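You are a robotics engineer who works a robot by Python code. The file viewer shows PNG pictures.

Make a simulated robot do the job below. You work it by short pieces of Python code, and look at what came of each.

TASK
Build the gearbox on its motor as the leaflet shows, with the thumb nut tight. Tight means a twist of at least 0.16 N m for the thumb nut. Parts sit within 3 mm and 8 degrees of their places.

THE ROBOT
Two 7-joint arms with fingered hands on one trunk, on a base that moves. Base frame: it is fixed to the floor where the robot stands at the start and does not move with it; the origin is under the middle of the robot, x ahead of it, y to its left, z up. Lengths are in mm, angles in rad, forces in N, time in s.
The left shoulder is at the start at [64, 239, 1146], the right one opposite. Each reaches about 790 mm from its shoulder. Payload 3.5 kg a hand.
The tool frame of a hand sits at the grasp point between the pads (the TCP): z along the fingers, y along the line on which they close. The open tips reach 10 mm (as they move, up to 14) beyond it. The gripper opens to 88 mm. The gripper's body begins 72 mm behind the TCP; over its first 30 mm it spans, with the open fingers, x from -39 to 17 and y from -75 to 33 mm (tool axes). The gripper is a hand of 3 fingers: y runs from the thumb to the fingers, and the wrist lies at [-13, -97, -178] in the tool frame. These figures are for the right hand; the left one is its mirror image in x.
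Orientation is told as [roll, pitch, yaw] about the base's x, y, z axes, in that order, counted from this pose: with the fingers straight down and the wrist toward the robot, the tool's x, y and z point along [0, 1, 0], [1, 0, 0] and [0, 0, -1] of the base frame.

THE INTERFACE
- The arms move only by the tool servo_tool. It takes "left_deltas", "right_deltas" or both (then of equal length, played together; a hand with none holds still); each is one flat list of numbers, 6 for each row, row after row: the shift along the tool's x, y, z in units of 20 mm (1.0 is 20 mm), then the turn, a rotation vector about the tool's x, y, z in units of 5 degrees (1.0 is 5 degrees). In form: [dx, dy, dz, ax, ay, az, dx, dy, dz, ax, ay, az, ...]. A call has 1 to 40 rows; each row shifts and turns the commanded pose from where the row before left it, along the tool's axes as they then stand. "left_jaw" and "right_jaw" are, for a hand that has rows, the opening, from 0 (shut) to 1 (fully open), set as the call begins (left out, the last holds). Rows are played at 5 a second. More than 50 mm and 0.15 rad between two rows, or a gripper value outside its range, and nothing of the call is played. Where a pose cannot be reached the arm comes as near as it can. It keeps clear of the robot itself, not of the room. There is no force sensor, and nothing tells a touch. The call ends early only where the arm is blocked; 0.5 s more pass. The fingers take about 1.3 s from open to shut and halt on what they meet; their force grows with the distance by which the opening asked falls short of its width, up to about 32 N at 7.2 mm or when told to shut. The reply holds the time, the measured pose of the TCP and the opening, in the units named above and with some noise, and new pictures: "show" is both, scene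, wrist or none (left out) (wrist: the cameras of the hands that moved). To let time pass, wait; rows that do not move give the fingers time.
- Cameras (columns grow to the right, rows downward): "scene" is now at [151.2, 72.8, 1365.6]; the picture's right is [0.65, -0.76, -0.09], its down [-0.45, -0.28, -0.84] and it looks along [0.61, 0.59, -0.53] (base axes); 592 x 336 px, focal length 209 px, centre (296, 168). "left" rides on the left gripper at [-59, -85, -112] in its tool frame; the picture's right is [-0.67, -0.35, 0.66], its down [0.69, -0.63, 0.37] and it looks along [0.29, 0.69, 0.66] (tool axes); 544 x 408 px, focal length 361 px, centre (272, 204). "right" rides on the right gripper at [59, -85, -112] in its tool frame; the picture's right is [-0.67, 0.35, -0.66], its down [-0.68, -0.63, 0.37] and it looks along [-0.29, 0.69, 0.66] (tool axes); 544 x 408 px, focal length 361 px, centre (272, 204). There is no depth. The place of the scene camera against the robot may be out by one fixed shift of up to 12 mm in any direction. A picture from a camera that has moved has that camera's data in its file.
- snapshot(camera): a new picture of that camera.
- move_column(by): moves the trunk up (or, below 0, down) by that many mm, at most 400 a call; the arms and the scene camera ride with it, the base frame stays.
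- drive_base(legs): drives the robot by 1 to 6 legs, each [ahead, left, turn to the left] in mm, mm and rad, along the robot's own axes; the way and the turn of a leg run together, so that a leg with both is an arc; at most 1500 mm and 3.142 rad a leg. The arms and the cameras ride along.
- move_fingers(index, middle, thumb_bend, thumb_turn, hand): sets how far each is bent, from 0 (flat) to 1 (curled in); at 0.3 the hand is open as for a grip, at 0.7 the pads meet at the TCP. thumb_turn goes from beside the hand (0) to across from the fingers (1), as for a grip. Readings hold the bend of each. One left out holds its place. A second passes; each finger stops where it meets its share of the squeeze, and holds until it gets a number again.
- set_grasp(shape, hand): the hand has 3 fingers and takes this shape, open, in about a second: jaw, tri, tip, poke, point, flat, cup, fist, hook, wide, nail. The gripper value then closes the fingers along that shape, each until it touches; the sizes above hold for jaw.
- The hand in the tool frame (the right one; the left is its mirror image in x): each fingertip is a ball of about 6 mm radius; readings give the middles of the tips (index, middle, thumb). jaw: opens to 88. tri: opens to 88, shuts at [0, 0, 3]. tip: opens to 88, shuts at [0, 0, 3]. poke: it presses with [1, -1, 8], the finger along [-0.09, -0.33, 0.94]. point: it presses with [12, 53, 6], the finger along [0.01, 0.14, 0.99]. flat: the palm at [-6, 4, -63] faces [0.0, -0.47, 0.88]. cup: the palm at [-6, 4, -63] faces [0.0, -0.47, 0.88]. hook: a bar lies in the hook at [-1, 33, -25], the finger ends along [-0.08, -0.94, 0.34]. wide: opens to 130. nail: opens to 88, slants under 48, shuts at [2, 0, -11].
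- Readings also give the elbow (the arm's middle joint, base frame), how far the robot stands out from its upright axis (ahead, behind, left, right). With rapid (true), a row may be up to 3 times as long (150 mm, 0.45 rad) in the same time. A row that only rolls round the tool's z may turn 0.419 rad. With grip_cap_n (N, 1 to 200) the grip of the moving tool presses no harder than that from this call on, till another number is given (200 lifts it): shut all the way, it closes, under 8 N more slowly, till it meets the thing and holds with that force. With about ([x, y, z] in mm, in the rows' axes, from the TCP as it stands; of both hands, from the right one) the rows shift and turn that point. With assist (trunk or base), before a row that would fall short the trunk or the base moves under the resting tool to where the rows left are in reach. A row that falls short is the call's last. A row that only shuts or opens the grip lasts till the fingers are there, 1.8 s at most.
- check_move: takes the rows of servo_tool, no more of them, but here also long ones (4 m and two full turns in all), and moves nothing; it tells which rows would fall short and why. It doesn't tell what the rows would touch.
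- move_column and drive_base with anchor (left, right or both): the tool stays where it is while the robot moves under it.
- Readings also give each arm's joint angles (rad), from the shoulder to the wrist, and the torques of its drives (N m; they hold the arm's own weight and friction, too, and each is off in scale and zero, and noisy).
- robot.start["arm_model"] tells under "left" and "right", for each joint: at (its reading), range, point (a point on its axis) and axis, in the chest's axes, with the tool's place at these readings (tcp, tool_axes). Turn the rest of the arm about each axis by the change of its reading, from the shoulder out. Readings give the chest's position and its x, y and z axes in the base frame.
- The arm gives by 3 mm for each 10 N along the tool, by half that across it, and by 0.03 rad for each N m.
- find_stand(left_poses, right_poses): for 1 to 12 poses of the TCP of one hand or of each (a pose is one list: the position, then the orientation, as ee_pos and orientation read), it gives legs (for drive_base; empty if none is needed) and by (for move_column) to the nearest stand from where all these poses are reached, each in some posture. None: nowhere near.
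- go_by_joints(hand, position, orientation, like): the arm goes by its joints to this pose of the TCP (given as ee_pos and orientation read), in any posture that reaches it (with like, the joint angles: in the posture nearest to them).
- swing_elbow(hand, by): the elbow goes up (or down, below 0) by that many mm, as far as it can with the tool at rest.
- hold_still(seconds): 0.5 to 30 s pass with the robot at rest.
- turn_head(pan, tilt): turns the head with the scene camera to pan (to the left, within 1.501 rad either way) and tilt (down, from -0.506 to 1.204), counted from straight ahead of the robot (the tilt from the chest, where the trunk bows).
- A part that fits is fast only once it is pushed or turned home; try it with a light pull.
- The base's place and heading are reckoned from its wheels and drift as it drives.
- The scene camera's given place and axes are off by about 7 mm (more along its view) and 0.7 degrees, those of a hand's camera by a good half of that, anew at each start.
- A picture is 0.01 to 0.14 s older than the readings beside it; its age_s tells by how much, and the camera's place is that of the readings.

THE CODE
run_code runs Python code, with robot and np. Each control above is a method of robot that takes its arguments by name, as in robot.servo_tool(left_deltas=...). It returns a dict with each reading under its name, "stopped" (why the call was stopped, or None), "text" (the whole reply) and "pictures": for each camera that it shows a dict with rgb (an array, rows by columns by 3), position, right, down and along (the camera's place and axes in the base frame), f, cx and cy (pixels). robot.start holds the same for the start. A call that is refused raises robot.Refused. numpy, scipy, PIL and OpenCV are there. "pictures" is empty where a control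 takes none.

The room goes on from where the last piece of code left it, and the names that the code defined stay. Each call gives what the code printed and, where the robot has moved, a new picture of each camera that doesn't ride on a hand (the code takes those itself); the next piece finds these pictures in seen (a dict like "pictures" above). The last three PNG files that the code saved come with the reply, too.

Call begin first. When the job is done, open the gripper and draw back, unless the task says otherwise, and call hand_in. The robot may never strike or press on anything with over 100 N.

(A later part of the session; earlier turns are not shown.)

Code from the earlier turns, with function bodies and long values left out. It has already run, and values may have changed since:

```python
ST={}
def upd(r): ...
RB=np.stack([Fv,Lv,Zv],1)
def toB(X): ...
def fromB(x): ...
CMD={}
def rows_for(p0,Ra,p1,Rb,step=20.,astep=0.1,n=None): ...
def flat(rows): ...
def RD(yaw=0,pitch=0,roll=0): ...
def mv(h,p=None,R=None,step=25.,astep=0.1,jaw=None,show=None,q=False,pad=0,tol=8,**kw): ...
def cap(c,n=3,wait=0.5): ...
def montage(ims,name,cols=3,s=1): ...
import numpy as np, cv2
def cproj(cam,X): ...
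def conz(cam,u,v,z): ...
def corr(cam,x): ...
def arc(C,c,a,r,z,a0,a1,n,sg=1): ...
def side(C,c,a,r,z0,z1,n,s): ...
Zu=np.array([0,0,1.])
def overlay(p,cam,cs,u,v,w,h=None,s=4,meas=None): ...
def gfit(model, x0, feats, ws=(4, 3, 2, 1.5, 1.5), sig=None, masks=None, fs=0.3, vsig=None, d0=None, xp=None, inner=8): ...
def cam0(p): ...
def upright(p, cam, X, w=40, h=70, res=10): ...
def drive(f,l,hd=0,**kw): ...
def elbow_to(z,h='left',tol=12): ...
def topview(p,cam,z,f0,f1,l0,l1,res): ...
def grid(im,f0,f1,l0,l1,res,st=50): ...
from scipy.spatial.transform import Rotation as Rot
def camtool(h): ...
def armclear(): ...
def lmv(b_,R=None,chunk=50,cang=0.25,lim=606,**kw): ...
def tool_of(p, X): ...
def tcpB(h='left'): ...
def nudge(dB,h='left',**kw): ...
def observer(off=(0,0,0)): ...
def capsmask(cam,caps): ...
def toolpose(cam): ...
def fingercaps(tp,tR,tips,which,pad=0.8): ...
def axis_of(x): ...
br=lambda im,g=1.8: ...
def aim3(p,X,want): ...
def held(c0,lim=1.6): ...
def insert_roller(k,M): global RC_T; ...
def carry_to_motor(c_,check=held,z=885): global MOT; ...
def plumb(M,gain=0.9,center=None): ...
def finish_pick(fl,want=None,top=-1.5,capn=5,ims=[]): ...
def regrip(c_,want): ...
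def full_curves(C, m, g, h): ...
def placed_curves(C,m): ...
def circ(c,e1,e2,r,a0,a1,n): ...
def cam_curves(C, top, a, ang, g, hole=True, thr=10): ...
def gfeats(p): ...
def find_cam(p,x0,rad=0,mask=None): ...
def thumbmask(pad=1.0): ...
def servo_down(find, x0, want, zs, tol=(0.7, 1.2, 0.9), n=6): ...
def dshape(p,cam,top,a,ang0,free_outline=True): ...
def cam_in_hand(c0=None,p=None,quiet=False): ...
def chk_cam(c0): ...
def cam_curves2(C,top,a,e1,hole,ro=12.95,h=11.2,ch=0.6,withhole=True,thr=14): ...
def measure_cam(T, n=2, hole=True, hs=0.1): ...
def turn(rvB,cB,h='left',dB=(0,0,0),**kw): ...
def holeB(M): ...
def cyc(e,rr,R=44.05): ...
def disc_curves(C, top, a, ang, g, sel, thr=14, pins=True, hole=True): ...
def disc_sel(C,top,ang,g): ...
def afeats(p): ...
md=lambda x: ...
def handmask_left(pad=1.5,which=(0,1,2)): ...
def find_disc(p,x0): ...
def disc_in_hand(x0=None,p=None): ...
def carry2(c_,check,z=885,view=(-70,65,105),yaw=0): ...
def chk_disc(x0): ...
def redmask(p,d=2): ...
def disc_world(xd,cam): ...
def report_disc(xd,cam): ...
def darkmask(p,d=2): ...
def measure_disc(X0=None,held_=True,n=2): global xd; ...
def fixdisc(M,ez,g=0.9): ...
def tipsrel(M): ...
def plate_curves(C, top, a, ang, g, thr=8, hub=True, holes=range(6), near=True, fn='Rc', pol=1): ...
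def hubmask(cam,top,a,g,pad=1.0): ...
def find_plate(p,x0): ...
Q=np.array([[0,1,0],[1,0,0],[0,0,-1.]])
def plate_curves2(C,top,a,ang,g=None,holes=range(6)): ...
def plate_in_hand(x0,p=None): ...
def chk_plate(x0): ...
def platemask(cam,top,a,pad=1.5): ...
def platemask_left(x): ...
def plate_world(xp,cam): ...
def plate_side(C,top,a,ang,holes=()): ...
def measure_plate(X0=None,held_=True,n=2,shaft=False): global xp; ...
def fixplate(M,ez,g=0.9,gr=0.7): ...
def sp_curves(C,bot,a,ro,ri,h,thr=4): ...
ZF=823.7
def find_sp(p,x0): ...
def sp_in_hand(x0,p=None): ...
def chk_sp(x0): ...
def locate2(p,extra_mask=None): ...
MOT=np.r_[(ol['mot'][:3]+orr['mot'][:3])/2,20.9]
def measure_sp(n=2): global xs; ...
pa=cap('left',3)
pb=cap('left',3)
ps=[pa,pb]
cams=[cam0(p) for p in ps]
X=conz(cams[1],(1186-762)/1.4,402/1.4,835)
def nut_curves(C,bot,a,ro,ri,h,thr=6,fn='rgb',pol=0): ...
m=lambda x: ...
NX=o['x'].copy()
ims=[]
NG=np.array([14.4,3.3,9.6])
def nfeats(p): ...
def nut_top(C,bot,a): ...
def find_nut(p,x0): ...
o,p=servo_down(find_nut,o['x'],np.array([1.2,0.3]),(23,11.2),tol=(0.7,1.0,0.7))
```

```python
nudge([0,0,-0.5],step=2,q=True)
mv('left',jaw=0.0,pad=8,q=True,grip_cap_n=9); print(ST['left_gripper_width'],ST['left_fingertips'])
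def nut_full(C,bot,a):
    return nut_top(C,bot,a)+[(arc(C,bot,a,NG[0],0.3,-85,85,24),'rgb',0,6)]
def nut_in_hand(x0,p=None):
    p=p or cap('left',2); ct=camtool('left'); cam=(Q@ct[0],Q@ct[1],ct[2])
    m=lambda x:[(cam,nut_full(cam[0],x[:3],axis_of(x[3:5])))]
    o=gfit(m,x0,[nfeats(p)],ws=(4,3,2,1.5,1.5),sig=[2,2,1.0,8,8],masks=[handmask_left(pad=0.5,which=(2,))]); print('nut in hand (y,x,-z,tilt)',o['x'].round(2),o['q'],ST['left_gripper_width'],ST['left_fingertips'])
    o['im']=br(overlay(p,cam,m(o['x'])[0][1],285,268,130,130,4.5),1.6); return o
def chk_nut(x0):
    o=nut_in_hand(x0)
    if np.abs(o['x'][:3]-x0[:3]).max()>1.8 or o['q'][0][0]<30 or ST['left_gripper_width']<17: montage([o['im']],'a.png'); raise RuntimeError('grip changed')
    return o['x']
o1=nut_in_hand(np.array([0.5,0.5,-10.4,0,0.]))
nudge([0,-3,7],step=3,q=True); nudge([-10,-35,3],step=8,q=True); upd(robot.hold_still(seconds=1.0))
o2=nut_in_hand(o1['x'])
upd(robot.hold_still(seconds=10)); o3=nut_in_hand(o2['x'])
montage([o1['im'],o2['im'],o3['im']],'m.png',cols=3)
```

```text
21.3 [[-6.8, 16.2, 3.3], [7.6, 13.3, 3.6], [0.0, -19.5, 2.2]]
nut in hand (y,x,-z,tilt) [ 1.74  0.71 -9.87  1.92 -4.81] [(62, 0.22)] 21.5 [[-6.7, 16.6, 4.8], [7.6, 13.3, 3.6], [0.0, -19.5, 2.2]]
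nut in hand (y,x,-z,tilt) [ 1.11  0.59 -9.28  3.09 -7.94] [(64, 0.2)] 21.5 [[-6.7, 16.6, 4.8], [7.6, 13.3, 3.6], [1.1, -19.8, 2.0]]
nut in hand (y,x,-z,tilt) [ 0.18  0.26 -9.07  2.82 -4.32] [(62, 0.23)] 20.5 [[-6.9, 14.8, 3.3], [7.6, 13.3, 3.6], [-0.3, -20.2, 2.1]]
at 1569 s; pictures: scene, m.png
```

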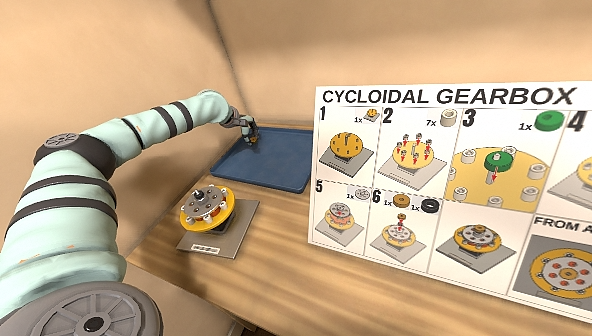

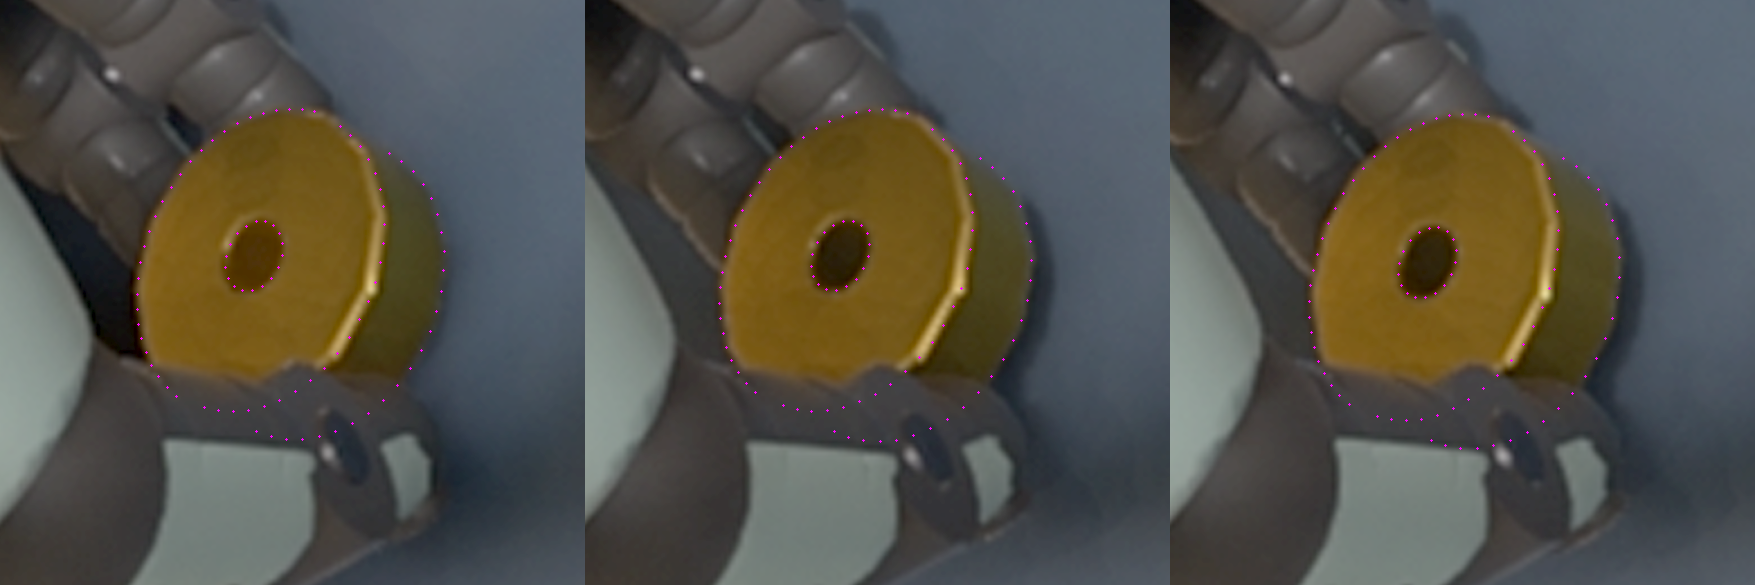

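```python
xn=o3['x']
lmv((1260,520,850),RD(0),step=10,astep=0.05,q=True); xn=chk_nut(xn)
upd(robot.hold_still(seconds=10)); o=nut_in_hand(xn); xn=o['x']
lmv((1230,460,870),RD(0),step=10,q=True); elbow_to(1100,tol=20); o2=nut_in_hand(xn); xn=o2['x']; print(armclear())
montage([o['im'],o2['im']],'m.png',cols=2)
```

```text
elbow [ 895.663  606.285 1080.3  ]
Traceback (most recent call last):
  File "code182", line 2, in <module>
    lmv((1260,520,850),RD(0),step=10,astep=0.05,q=True); xn=chk_nut(xn)
    ~~~^^^^^^^^^^^^^^^^^^^^^^^^^^^^^^^^^^^^^^^^^^^^^^^^
  File "code52", line 18, in lmv
    if toB(ST['left_elbow'])[1]>lim: print('elbow',toB(ST['left_elbow'])); raise RuntimeError('elbow near wall')
                                                                           ^^^^^^^^^^^^^^^^^^^^^^^^^^^^^^^^^^^^^
RuntimeError: elbow near wall
at 1570 s; pictures: scene
```

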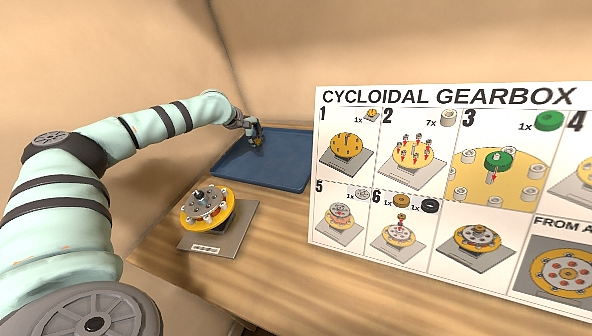

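```python
print(tcpB()); xn=chk_nut(xn)
drive(562,115,-13,anchor='left'); print(toB(ST['left_elbow']),tcpB()); xn=chk_nut(xn)
lmv((1255,500,855),RD(0),step=10,astep=0.05); xn=chk_nut(xn)
lmv((1230,450,872),RD(0),step=10); elbow_to(1100,tol=20); o2=nut_in_hand(xn); xn=o2['x']; print(armclear())
montage([o2['im']],'m.png',cols=1)
```

```text
[1272.394  544.929  846.892]
nut in hand (y,x,-z,tilt) [-0.2   0.35 -9.23  2.27 -6.59] [(64, 0.21)] 18.3 [[-7.9, 14.8, 3.9], [7.6, 13.3, 3.6], [1.2, -20.0, 2.5]]
base [564.418 115.974  -0.232] []
[ 889.554  574.381 1065.4  ] [1272.854  545.359  846.7  ]
nut in hand (y,x,-z,tilt) [-0.02 -0.05 -9.05  3.32 -6.83] [(61, 0.19)] 18.2 [[-7.9, 14.8, 3.9], [7.6, 13.3, 3.6], [0.3, -18.4, 3.2]]
left B [1256.   498.5  857.1] err [ 1.  -1.5  2.1] rot [-0.3 -0.3  0.1] w 18.2 elb [ 878.  575. 1078.]
nut in hand (y,x,-z,tilt) [ 0.04 -0.07 -9.12  3.44 -6.54] [(61, 0.2)] 18.2 [[-7.9, 14.8, 3.9], [7.6, 13.3, 3.6], [0.3, -18.4, 3.2]]
left B [1231.7  451.5  873.3] err [1.7 1.5 1.3] rot [-0.3 -0.3  0.1] w 18.2 elb [ 869.  581. 1089.]
nut in hand (y,x,-z,tilt) [ 0.34  0.08 -9.42  3.19 -6.59] [(61, 0.22)] 18.2 [[-7.9, 14.8, 3.9], [7.6, 13.3, 3.6], [0.3, -18.4, 3.2]]
130.19543370522436
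at 1577 s; pictures: scene, m.png
```

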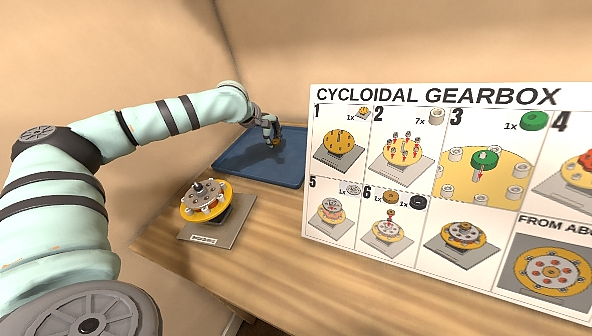

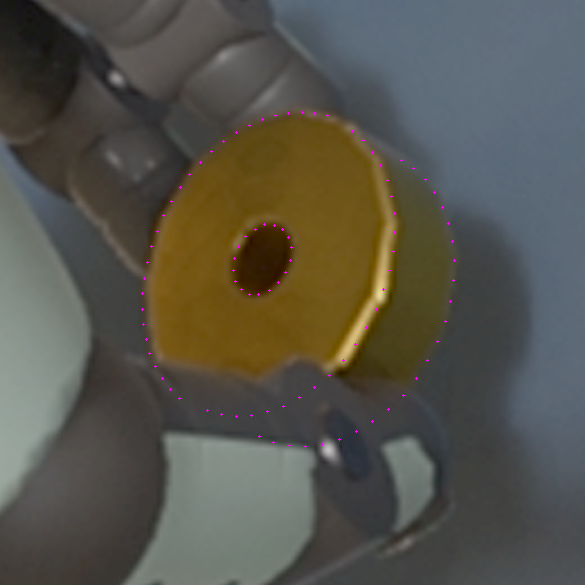

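```python
xn=carry2(xn,chk_nut,z=885,view=(-30,25,95),yaw=0)
observer((5,-25,22))
pl=cap('left',2); pr=cap('right',2,wait=0)
def nutmask_left(x,pad=1.5):
    ct=camtool('left'); cam=(Q@ct[0],Q@ct[1],ct[2]); return cylmask(cam,x[:3],axis_of(x[3:5]),NG[0]+0.6+pad,-pad,NG[2]+pad)
def cylmask(cam,c,a,r,z0,z1):
    P=np.vstack([arc(cam[0],c,a,r,z,0,350,36)[0] for z in(z0,z1)]); m=np.zeros((408,544),np.uint8)
    cv2.fillConvexPoly(m,cv2.convexHull(cproj(cam,P).round().astype(np.int32)),1); return m>0
ol=locate2(pl,handmask_left()|nutmask_left(xn)); orr=locate2(pr)
print(ol['mot'].round(2),ol['q'],orr['mot'].round(2),orr['q'],MOT)
ims=[]
for p,oo in ((pl,ol),(pr,orr)):
    X=np.vstack([c[0][0] for c in oo['cs']])[oo['meas'][0][2]]; ims.append(overlay(p,oo['cam'],[(X,)],272,204,544,408,1.5))
montage(ims,'m.png',cols=2)
```

```text
q2 [1.054, 1.759, -0.846, 1.766, 1.614, -1.059, 1.03]
nut in hand (y,x,-z,tilt) [ 0.71 -0.32 -9.88  2.64 -7.3 ] [(61, 0.23)] 20.1 [[-7.2, 14.6, 4.3], [6.9, 14.4, 3.3], [-0.8, -19.4, 2.7]]
base [502.536  59.281   0.003] []
nut in hand (y,x,-z,tilt) [  1.4    0.14 -10.23   1.55  -7.2 ] [(63, 0.2)] 20.8 [[-7.1, 15.1, 3.3], [6.9, 14.4, 3.3], [-0.1, -18.8, 2.8]]
base [457.633  38.798   0.266] []
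nut in hand (y,x,-z,tilt) [ 0.96 -0.07 -9.9   1.73 -1.54] [(64, 0.23)] 20.3 [[-8.2, 15.0, 2.7], [7.6, 14.8, 3.7], [1.0, -19.6, 2.9]]
nut in hand (y,x,-z,tilt) [  1.79  -0.27 -10.34   1.95  -1.1 ] [(61, 0.19)] 20.6 [[-7.7, 16.0, 2.7], [7.6, 14.8, 3.7], [0.5, -19.0, 3.1]]
right B [982.9 355.1 966.5] err [0.4 0.2 1.2] rot [-0.1 -0.2 -0. ] w 0.0 elb [ 928.  -80. 1102.]
[971.87 494.78 895.59  20.58] [(100, 0.21)] [971.21 493.68 895.98  20.91] [(84, 0.12)] [972.413 494.964 895.317  20.9  ]
at 1602 s; pictures: scene, m.png
```

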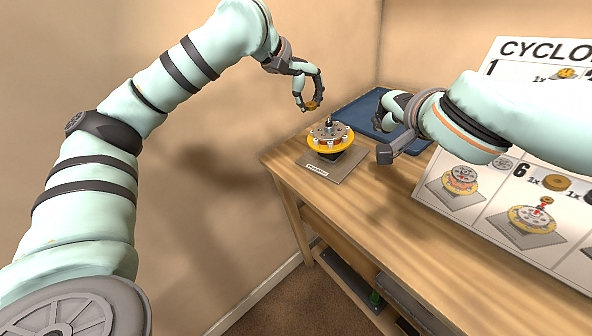

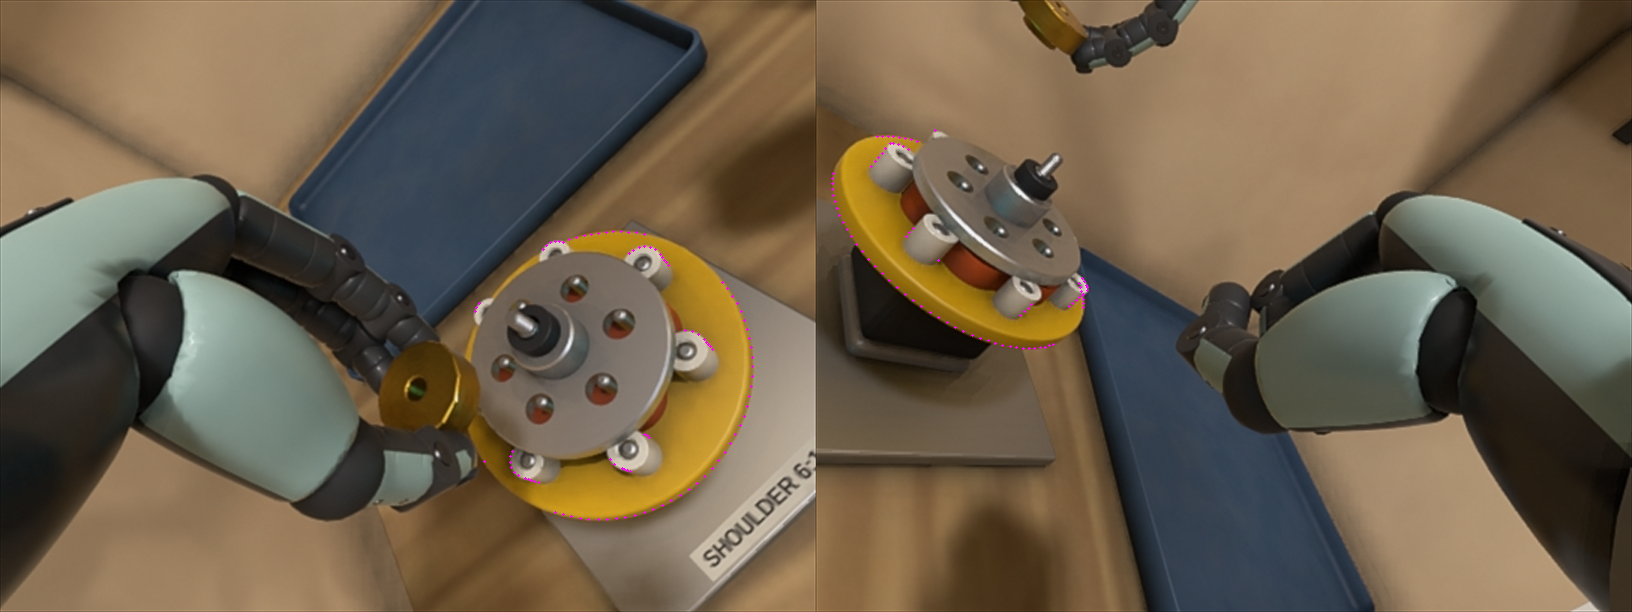

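```python
MOT=np.r_[ol['mot'][:3],20.9]
lmv(MOT[:3]+[0,0,76],RD(0),step=12,q=True)
pl=cap('left',3); pr=cap('right',3,wait=0); ol=locate2(pl,handmask_left()|nutmask_left(xn)); orr=locate2(pr); cams=[ol['cam'],orr['cam']]
ims=[br(np.ascontiguousarray(upright(p,oo['cam'],MOT[:3]+[0,0,62],w=50,h=50,res=14)),1.3) for p,oo in((pl,ol),(pr,orr))]
montage(ims,'m.png',cols=2)
```

```text
at 1604 s; pictures: scene, m.png
```

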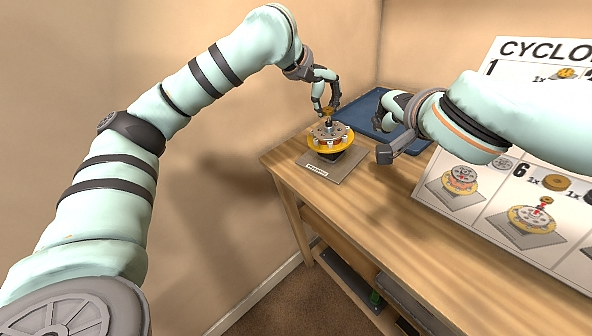

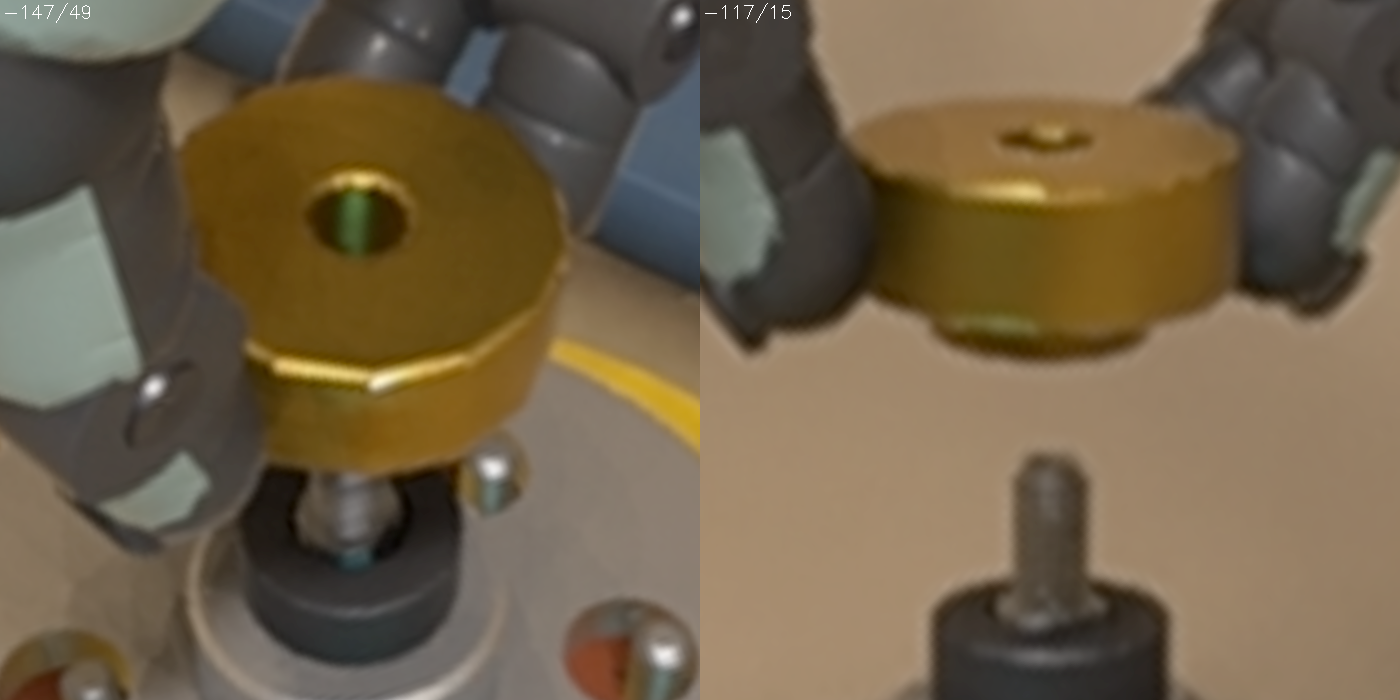

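```python
def nut2(C,bot,a,g,low=False):
    # g: head r, hole r, total h, boss h, boss r
    cs=[(arc(C,bot,a,g[0]-0.15,g[2]-0.25,100,260,26),'rgb',0,8),(arc(C,bot,a,g[0]-0.1,g[3]+0.15,-80,80,26),'rgb',0,8)]+[(side(C,bot,a,g[0],g[3]+1,g[2]-1,7,s),'rgb',0,8) for s in(1,-1)]
    if low: cs+=[(arc(C,bot,a,g[4]-0.2,0.1,-80,80,18),'rgb',0,8)]+[(side(C,bot,a,g[4],0.6,1.4,2,s),'rgb',0,8) for s in(1,-1)]+[(arc(C,bot,a,g[1]+0.3,g[2],0,340,12),'rgb',0,8)]
    else: cs+=[(arc(C,bot,a,g[1]+0.3,g[2],-100,100,12),'rgb',0,8)]
    return cs
tp,tR=toolpose(cams[0]); mr=capsmask(cams[1],fingercaps(tp,tR,ST['left_fingertips'],[2],0.5))
m=lambda x:[(c,nut2(c[0],x[:3],axis_of(x[3:5]),x[5:10],low=i==1)) for i,c in enumerate(cams)]
x0=np.r_[MOT[:3]+[0,0,62.5],0,0,14,3.2,13.5,3.5,8]
o=gfit(m,x0,[nfeats(pl),nfeats(pr)],ws=(4,3,2,1.5,1.5),sig=[2,2,2,6,6,0.5,0.2,1.5,1.5,0.7],masks=[handmask_left(pad=0.5,which=(2,)),mr]); x=o['x']
print((x[:3]-MOT[:3]).round(2),x[3:].round(2),o['q'],((x[:3]-tp)@tR).round(2))
ims=[]
for p,cam,(_,cs),me in zip((pl,pr),cams,m(x),o['meas']):
    u,v=cproj(cam,x[:3]+[0,0,3]); X=np.vstack([c[0][0] for c in cs])[me[2]]
    ims.append(br(overlay(p,cam,[(X,)]+[(side(cam[0],MOT[:3],Zu,2.9,43,52,5,s)[0],) for s in(1,-1)],u,v,120,120,6),1.3))
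montage(ims,'m.png',cols=2)
```

```text
[-1.47 -1.07 64.04] [ 0.21 -4.19 13.68  3.06 13.75  3.78  8.07] [(51, 0.24), (84, 0.13)] [-1.59 -1.18 10.53]
at 1604 s; pictures: m.png
```

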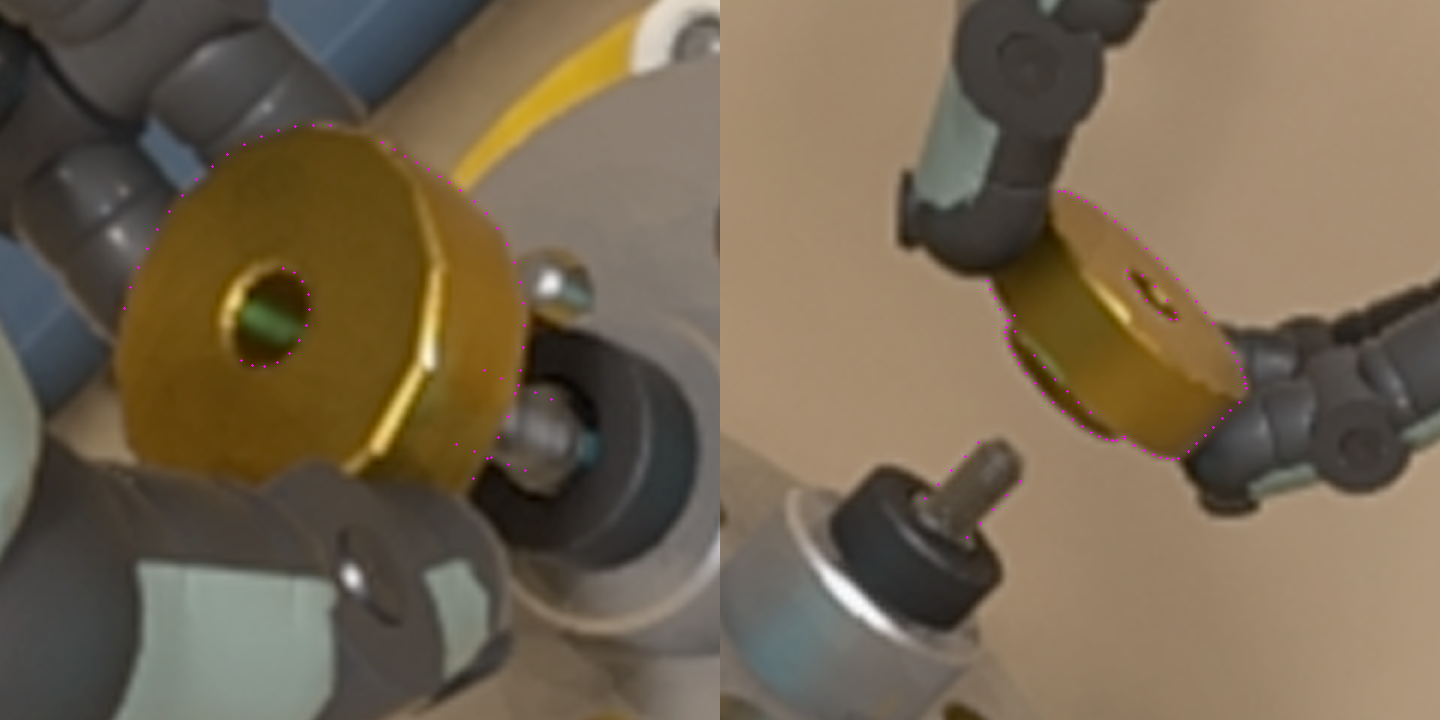

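```python
NG2=x[5:10].copy(); XN=x[:5].copy(); NT=((x[:3]-tp)@tR,axis_of(x[3:5])@tR)
for yaw in (110,90,75,-60,-75,-90,-110):
    p0,Ra=CMD['left']; rows=rows_for(p0,Ra,fromB(MOT[:3]+[0,0,58]),RD(yaw),25,0.1)
    r=robot.check_move(left_deltas=flat(rows)); print(yaw,len(rows),r['text'][:300].replace('\n',' | '))
print(ST['left_joint angles'],[ (j['range']) for j in robot.start['arm_model']['left']['joints']] if 'joints' in robot.start['arm_model']['left'] else robot.start['arm_model']['left'].keys())
```

```text
110 20 every row is in reach | left fingertips at the last pose, as now bent (base frame): [[1040.0, 358.0, 948.0], [1026.0, 353.0, 949.0], [1039.0, 322.0, 949.0]]
90 16 every row is in reach | left fingertips at the last pose, as now bent (base frame): [[1046.0, 355.0, 949.0], [1031.0, 356.0, 950.0], [1033.0, 322.0, 950.0]]
75 14 every row is in reach | left fingertips at the last pose, as now bent (base frame): [[1049.0, 353.0, 948.0], [1035.0, 357.0, 949.0], [1028.0, 324.0, 949.0]]
-60 11 every row is in reach | left fingertips at the last pose, as now bent (base frame): [[1036.0, 323.0, 949.0], [1049.0, 331.0, 950.0], [1031.0, 359.0, 950.0]]
-75 14 every row is in reach | left fingertips at the last pose, as now bent (base frame): [[1031.0, 324.0, 948.0], [1046.0, 328.0, 949.0], [1035.0, 360.0, 949.0]]
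-90 16 every row is in reach | left fingertips at the last pose, as now bent (base frame): [[1027.0, 326.0, 949.0], [1042.0, 326.0, 950.0], [1040.0, 359.0, 950.0]]
-110 20 left hand would fall short: row 17, 18, 19, 20 (row 17: joint 5 at its end (1 is at the shoulder); short by 1.0 mm and 0.07 rad; another posture of the arm reaches the last pose; with assist the robot looks for a place from which the rows are in reach) | left fingertips at the last pose, as now bent (
[1.419, 1.412, -0.728, 1.703, 1.874, -1.511, 0.834] dict_keys(['at', 'range', 'point', 'axis', 'slides', 'tcp', 'tool_axes'])
at 1604 s; pictures: scene
```

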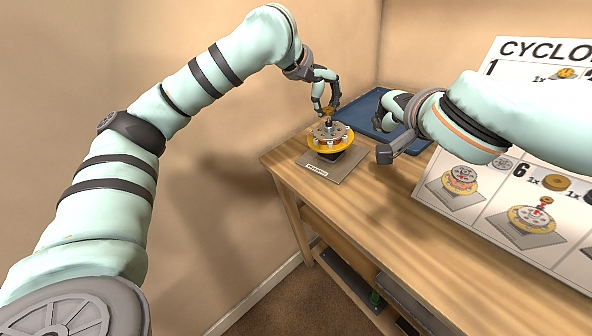

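```python
def measure_nut(n=2,X0=None,quiet=False,sig=None):
    global NT
    pl=cap('left',n); pr=cap('right',n,wait=0); hm=handmask_left()
    c0=cam0(pl); tp,tR=toolpose(c0)
    nm=cylmask(c0,tp+tR@NT[0],tR@NT[1],15.5,-1,15) if X0 is None else cylmask(c0,X0[:3],Zu,16,-1,15)
    ol=locate2(pl,hm|nm); tp,tR=toolpose(ol['cam']); tips=ST['left_fingertips']
    orr=locate2(pr,capsmask(cam0(pr),fingercaps(tp,tR,tips,[0,1,2],2))); cams=[ol['cam'],orr['cam']]
    if X0 is None: a=tR@NT[1]; X0=np.r_[tp+tR@NT[0],100*a[:2]/a[2]]
    front=[j for j in range(3) if np.linalg.norm(tp+tR@np.array(tips[j])-cams[1][0])<np.linalg.norm(X0[:3]-cams[1][0])+6]
    mr=capsmask(cams[1],fingercaps(tp,tR,tips,front,0.6))
    m=lambda x:[(c,nut2(c[0],x[:3],axis_of(x[3:5]),NG2,low=i==1)) for i,c in enumerate(cams)]
    o=gfit(m,X0,[nfeats(pl),nfeats(pr)],ws=(3,2,1.5,1.5),sig=sig or [1.5,1.5,1.5,5,5],masks=[handmask_left(pad=0.5,which=(2,)),mr]); x=o['x']; a=axis_of(x[3:5]); e=x[:3]-MOT[:3]
    bt=(x[:3]-tp)@tR; at=a@tR; yaw=np.degrees(np.arctan2(tR[1,1],tR[0,1]))
    if not quiet: print('yaw %.1f nut'%yaw,e.round(2),'tilt',np.degrees(a[:2]).round(1),'tool',bt.round(1),np.degrees(at[:2]).round(1),'tcp-cmd',(tp-tcpB()).round(1),o['q'],ol['q'],orr['q'],ST['left_gripper_width'])
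    ims=[]
    for p,cam,(_,cs),me in zip((pl,pr),cams,m(x),o['meas']):
        u,v=cproj(cam,x[:3]+[0,0,3]); X=np.vstack([c[0][0] for c in cs])[me[2]]
        ims.append(br(overlay(p,cam,[(X,)],u,v,130,130,4),1.3))
    return dict(e=e,a=a,x=x,ims=ims,bt=bt,at=at,pl=pl,pr=pr,cams=cams,yaw=yaw,tp=tp,tR=tR,q=o['q'])
def tiltR(at):  # tool rotation that makes the held axis vertical at given yaw
    return Rot.align_vectors([[0,0,-1.]],[at])[0].as_matrix()
ims=[]; LOG=[]
for yaw in (0,20,40,60,75):
    R=RD(yaw)@tiltR(NT[1]); lmv(MOT[:3]+[0,0,62]-RB.T@R@NT[0],R,step=8,astep=0.06,q=True)
    M=measure_nut(); NT=(0.5*NT[0]+0.5*M['bt'],(NT[1]+M['at'])/np.linalg.norm(NT[1]+M['at'])); ims+=M['ims']; LOG.append((yaw,M['tp']-tcpB()))
    print('    ',toB(ST['left_elbow']).round(0),ST['left_joint angles'])
montage(ims,'m.png',cols=4,s=0.8)
```

```text
yaw 0.2 nut [ 0.44  1.   60.41] tilt [ 0.3 -0.3] tool [-1.6 -1.2 10.6] [-2.3  0.4] tcp-cmd [ 0.5  1.  -1.5] [(50, 0.19), (73, 0.12)] [(93, 0.15)] [(84, 0.12)] 19.8
     [ 607.  583. 1060.] [1.396, 1.41, -0.716, 1.679, 1.892, -1.48, 0.805]
yaw 19.7 nut [ 1.16  0.61 60.71] tilt [-0.9 -0. ] tool [-1.5 -0.9 10.7] [-2.2 -0.4] tcp-cmd [ 0.8  0.5 -1.1] [(51, 0.3), (80, 0.14)] [(95, 0.16)] [(84, 0.13)] 19.8
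     [ 608.  578. 1072.] [1.471, 1.417, -0.81, 1.772, 1.744, -1.592, 1.295]
yaw 39.9 nut [ 0.99 -0.27 60.57] tilt [0.9 0.1] tool [-1.6 -1.1 10.6] [-3.   0.6] tcp-cmd [ 1.  -0.2 -1.5] [(51, 0.17), (59, 0.18)] [(84, 0.15)] [(85, 0.15)] 21.3
     [ 630.  569. 1082.] [1.592, 1.37, -0.937, 1.792, 1.733, -1.847, 1.803]
yaw 59.8 nut [ 1.33 -0.42 60.78] tilt [-2.4 -0.4] tool [-1.8 -1.2 10.7] [-0.9 -1.1] tcp-cmd [ 1.2 -0.2 -1.2] [(52, 0.26), (47, 0.15)] [(89, 0.19)] [(83, 0.13)] 20.4
     [ 653.  559. 1097.] [1.724, 1.306, -1.093, 1.765, 1.831, -2.115, 2.297]
yaw 74.9 nut [ 1.58  0.3  60.88] tilt [-0.4  0.5] tool [-1.9 -1.2 10.5] [-1.4  0.1] tcp-cmd [ 1.4  0.4 -1.2] [(51, 0.22), (52, 0.26)] [(90, 0.19)] [(80, 0.13)] 21.5
     [ 672.  543. 1115.] [1.854, 1.239, -1.251, 1.67, 2.009, -2.302, 2.641]
at 1615 s; pictures: scene, m.png
```

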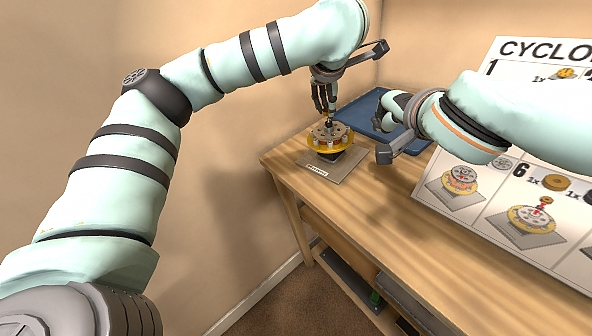

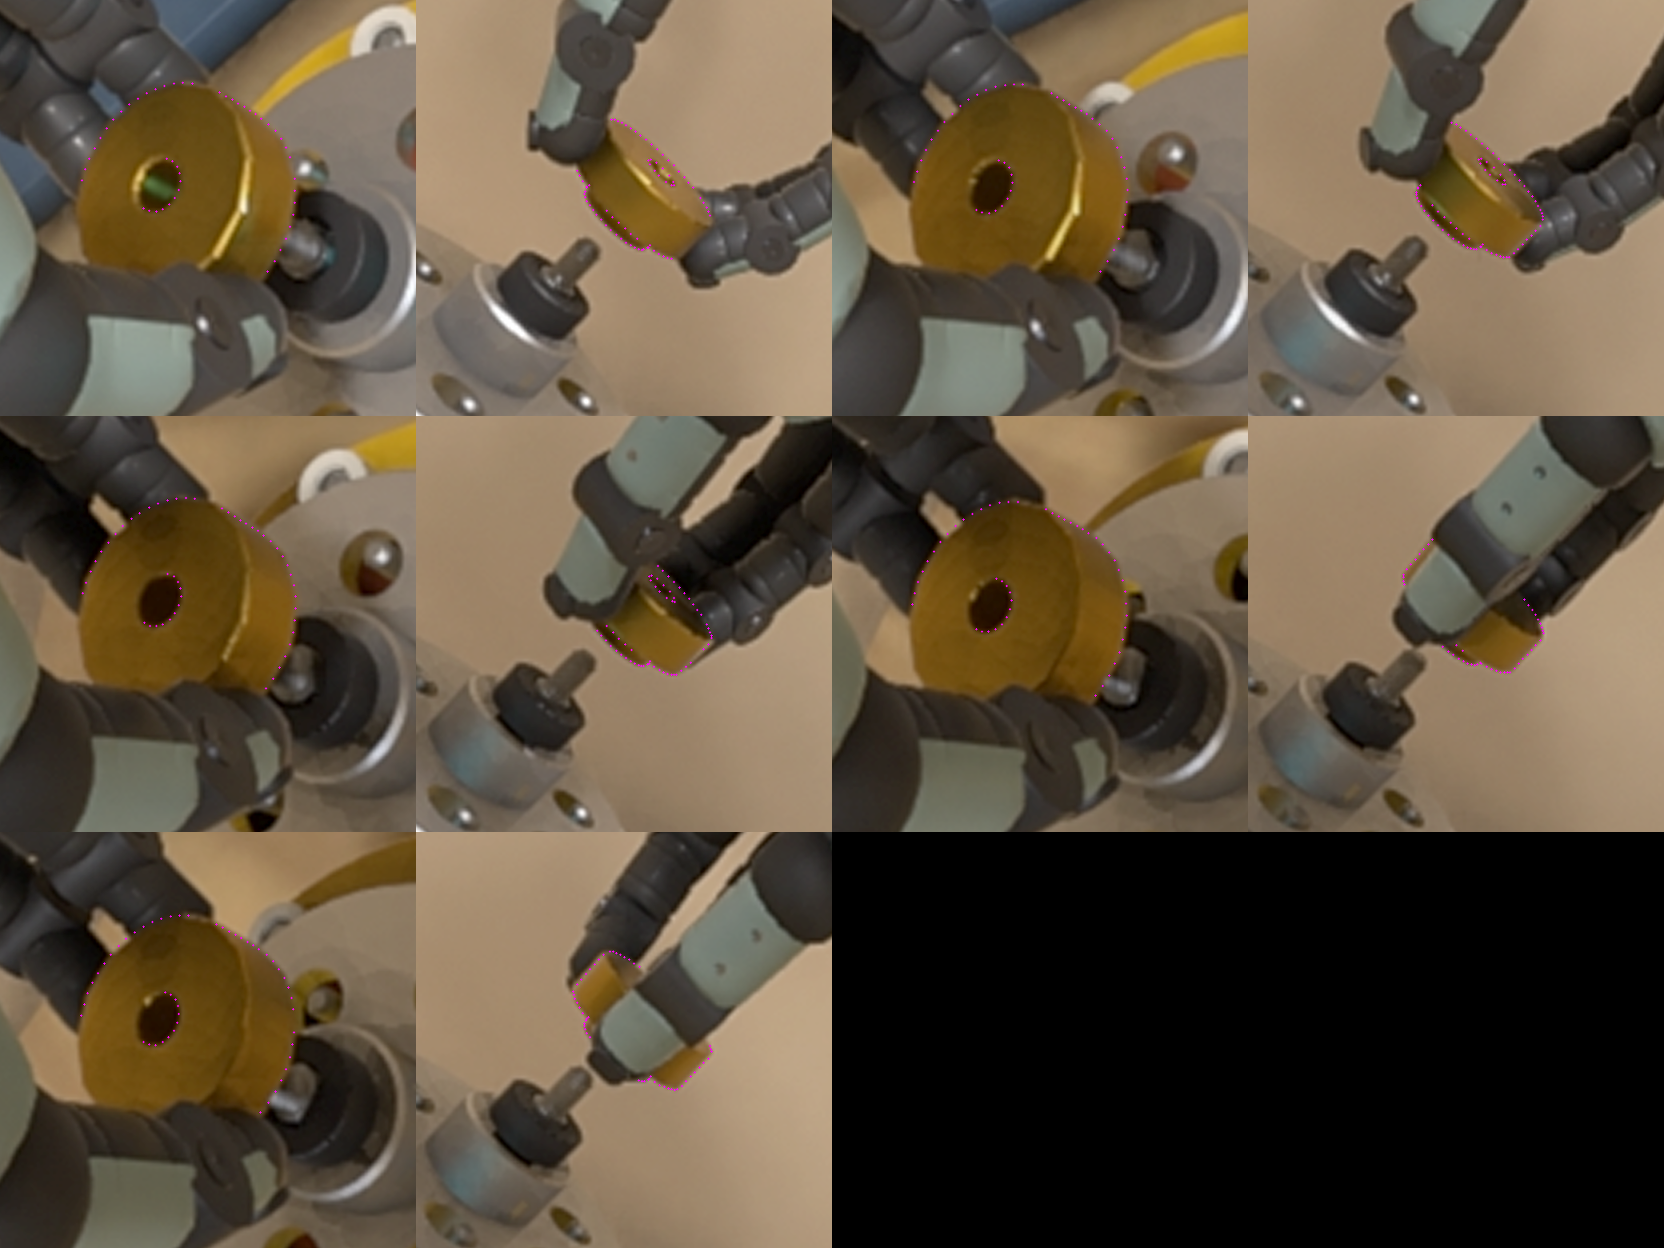

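```python
nudge([-M['e'][0],-M['e'][1],56-M['e'][2]],step=2,q=True); M=measure_nut()
for i in range(6):
    if np.linalg.norm(M['e'][:2])<0.35: break
    nudge([-0.6*M['e'][0],-0.6*M['e'][1],0.5*(55.3-M['e'][2])],step=2,q=True); M=measure_nut()
ims=M['ims']
for zt in (53,51):
    z0=M['e'][2]; nudge([-0.5*M['e'][0],-0.5*M['e'][1],zt-z0],step=1.0,q=True); M=measure_nut(); ims+=M['ims']
    if M['e'][2]>zt+1.0: break
montage(ims,'m.png',cols=2)
```

```text
yaw 74.9 nut [-0.54 -0.23 55.37] tilt [0.  0.4] tool [-1.9 -1.2 10.5] [-1.8  0. ] tcp-cmd [ 0.9  0.2 -1.9] [(51, 0.25), (52, 0.3)] [(92, 0.2)] [(81, 0.14)] 21.5
yaw 74.9 nut [ 1.11 -0.43 55.96] tilt [ 0.1 -0.6] tool [-2.4 -1.3 10.7] [-2.1 -0.9] tcp-cmd [ 1.7  0.1 -1.1] [(49, 0.31), (46, 0.26)] [(88, 0.22)] [(82, 0.14)] 20.2
yaw 74.9 nut [-0.11 -0.08 55.85] tilt [ 1.2 -1.9] tool [-2.  -1.2 10.4] [-3.5 -1.8] tcp-cmd [ 1.5 -0.1 -1.2] [(51, 0.33), (50, 0.35)] [(87, 0.21)] [(80, 0.12)] 21.2
yaw 74.9 nut [ 0.53  0.59 53.32] tilt [-1.2 -0.2] tool [-2.3 -1.  10.6] [-0.8 -0.9] tcp-cmd [ 1.7  0.5 -0.6] [(50, 0.27), (49, 0.26)] [(82, 0.18)] [(80, 0.13)] 20.8
yaw 74.9 nut [ 0.33 -0.02 50.66] tilt [-0.9  0.1] tool [-2.6 -1.1 10.4] [-1.  -0.5] tcp-cmd [ 1.5  0.4 -1.2] [(51, 0.25), (49, 0.28)] [(85, 0.18)] [(80, 0.14)] 21.7
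at 1621 s; pictures: scene, m.png
```

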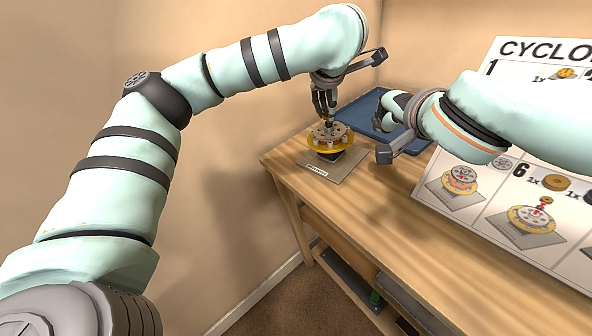

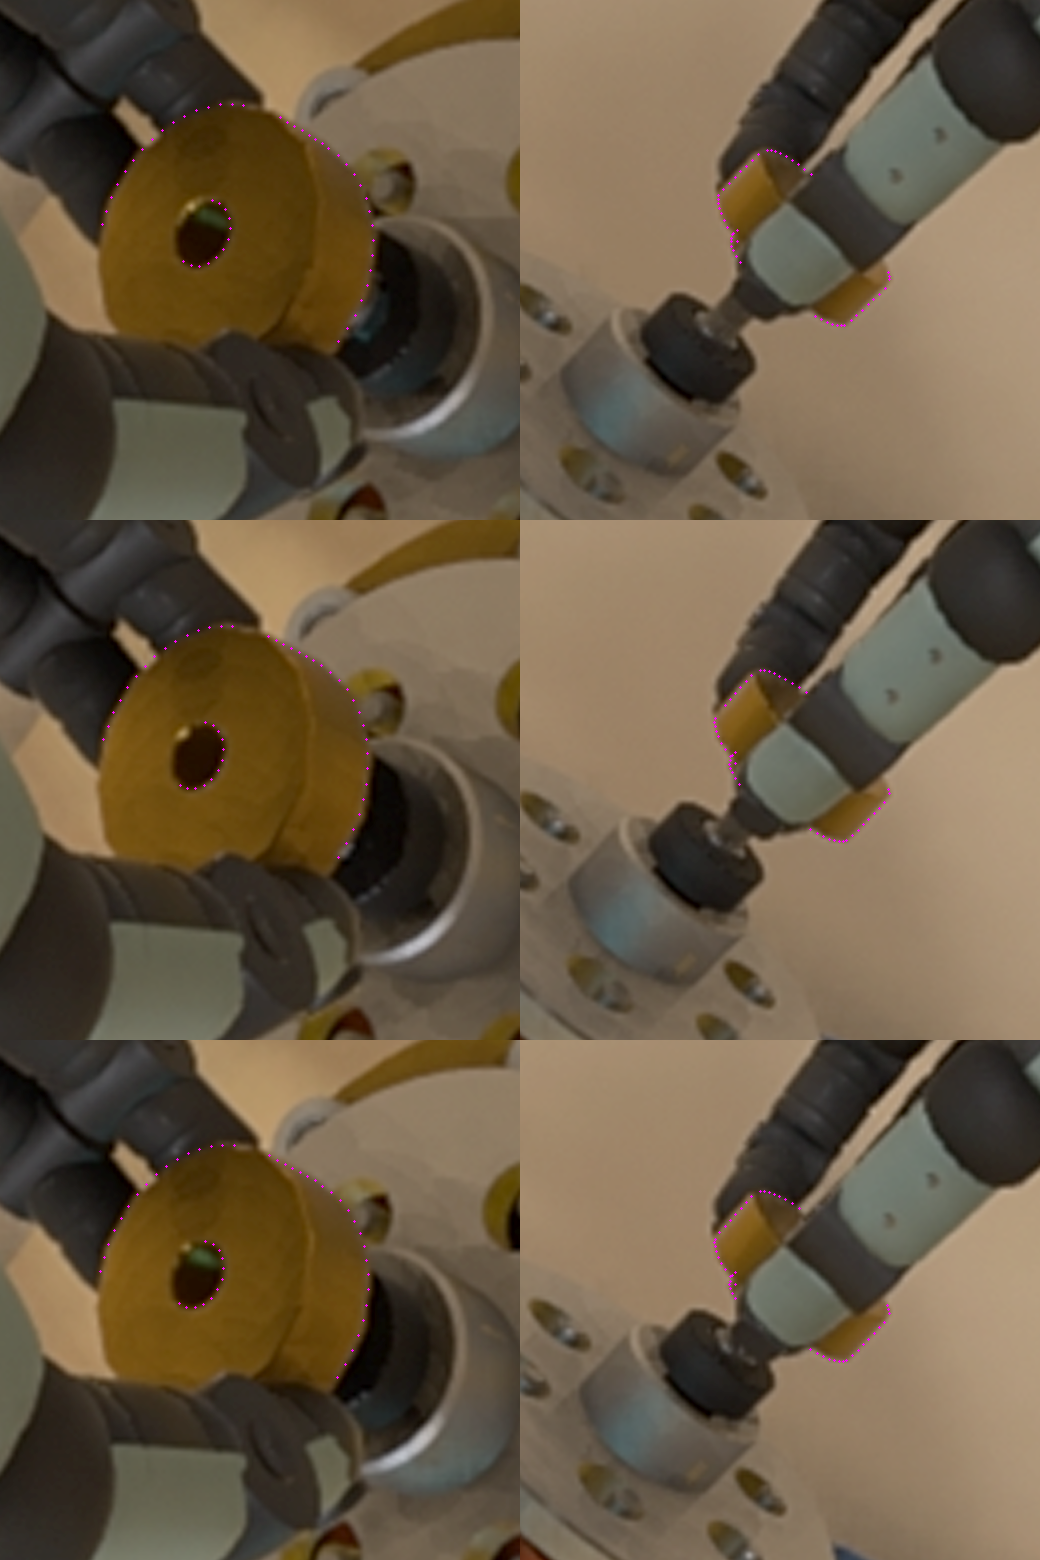

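```python
ims=[]
for i in range(5):
    z0=M['e'][2]; nudge([-0.3*M['e'][0],-0.3*M['e'][1],-1.5],step=1.0,q=True); M=measure_nut(); ims=ims[-2:]+M['ims']
    print('   cmd z',round(tcpB()[2]-MOT[2],2),'hand z',round(M['tp'][2]-MOT[2],2),ST['left_fingertips'])
    if z0-M['e'][2]<0.55: break
montage(ims,'m.png',cols=2)
```

```text
yaw 74.9 nut [ 0.06 -0.09 49.43] tilt [-0.8  0.1] tool [-2.5 -1.  10.5] [-1.1 -0.5] tcp-cmd [ 1.4  0.2 -0.8] [(51, 0.39), (49, 0.26)] [(86, 0.21)] [(81, 0.13)] 21.7
   cmd z 60.64 hand z 59.82 [[-7.2, 16.1, 3.0], [6.6, 13.4, 3.1], [-0.1, -18.6, 2.2]]
yaw 74.9 nut [ 0.21  0.37 47.93] tilt [-0.8 -0. ] tool [-2.5 -1.  10.5] [-1.1 -0.6] tcp-cmd [ 1.6  0.6 -0.8] [(51, 0.29), (51, 0.3)] [(83, 0.2)] [(82, 0.12)] 21.8
   cmd z 59.14 hand z 58.35 [[-7.2, 16.1, 3.0], [6.6, 13.4, 3.1], [-0.1, -18.6, 2.2]]
yaw 74.9 nut [ 0.05  0.38 47.04] tilt [ 0.2 -1.7] tool [-2.4 -1.  10.4] [-2.5 -1.9] tcp-cmd [ 1.6  0.7 -0.3] [(51, 0.32), (47, 0.23)] [(83, 0.19)] [(81, 0.14)] 20.2
   cmd z 57.64 hand z 57.37 [[-6.7, 14.9, 3.5], [6.6, 13.4, 3.1], [0.2, -19.2, 2.8]]
yaw 74.9 nut [-0.1   0.17 47.12] tilt [ 0.3 -1.3] tool [-2.7 -0.7  9.3] [-2.5 -1.5] tcp-cmd [1.1 0.4 0.2] [(51, 0.38), (52, 0.2)] [(80, 0.24)] [(81, 0.14)] 20.8
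   cmd z 56.14 hand z 56.35 [[-7.1, 16.0, 3.6], [6.7, 12.7, 0.9], [0.6, -18.0, 1.6]]
at 1625 s; pictures: scene, m.png
```

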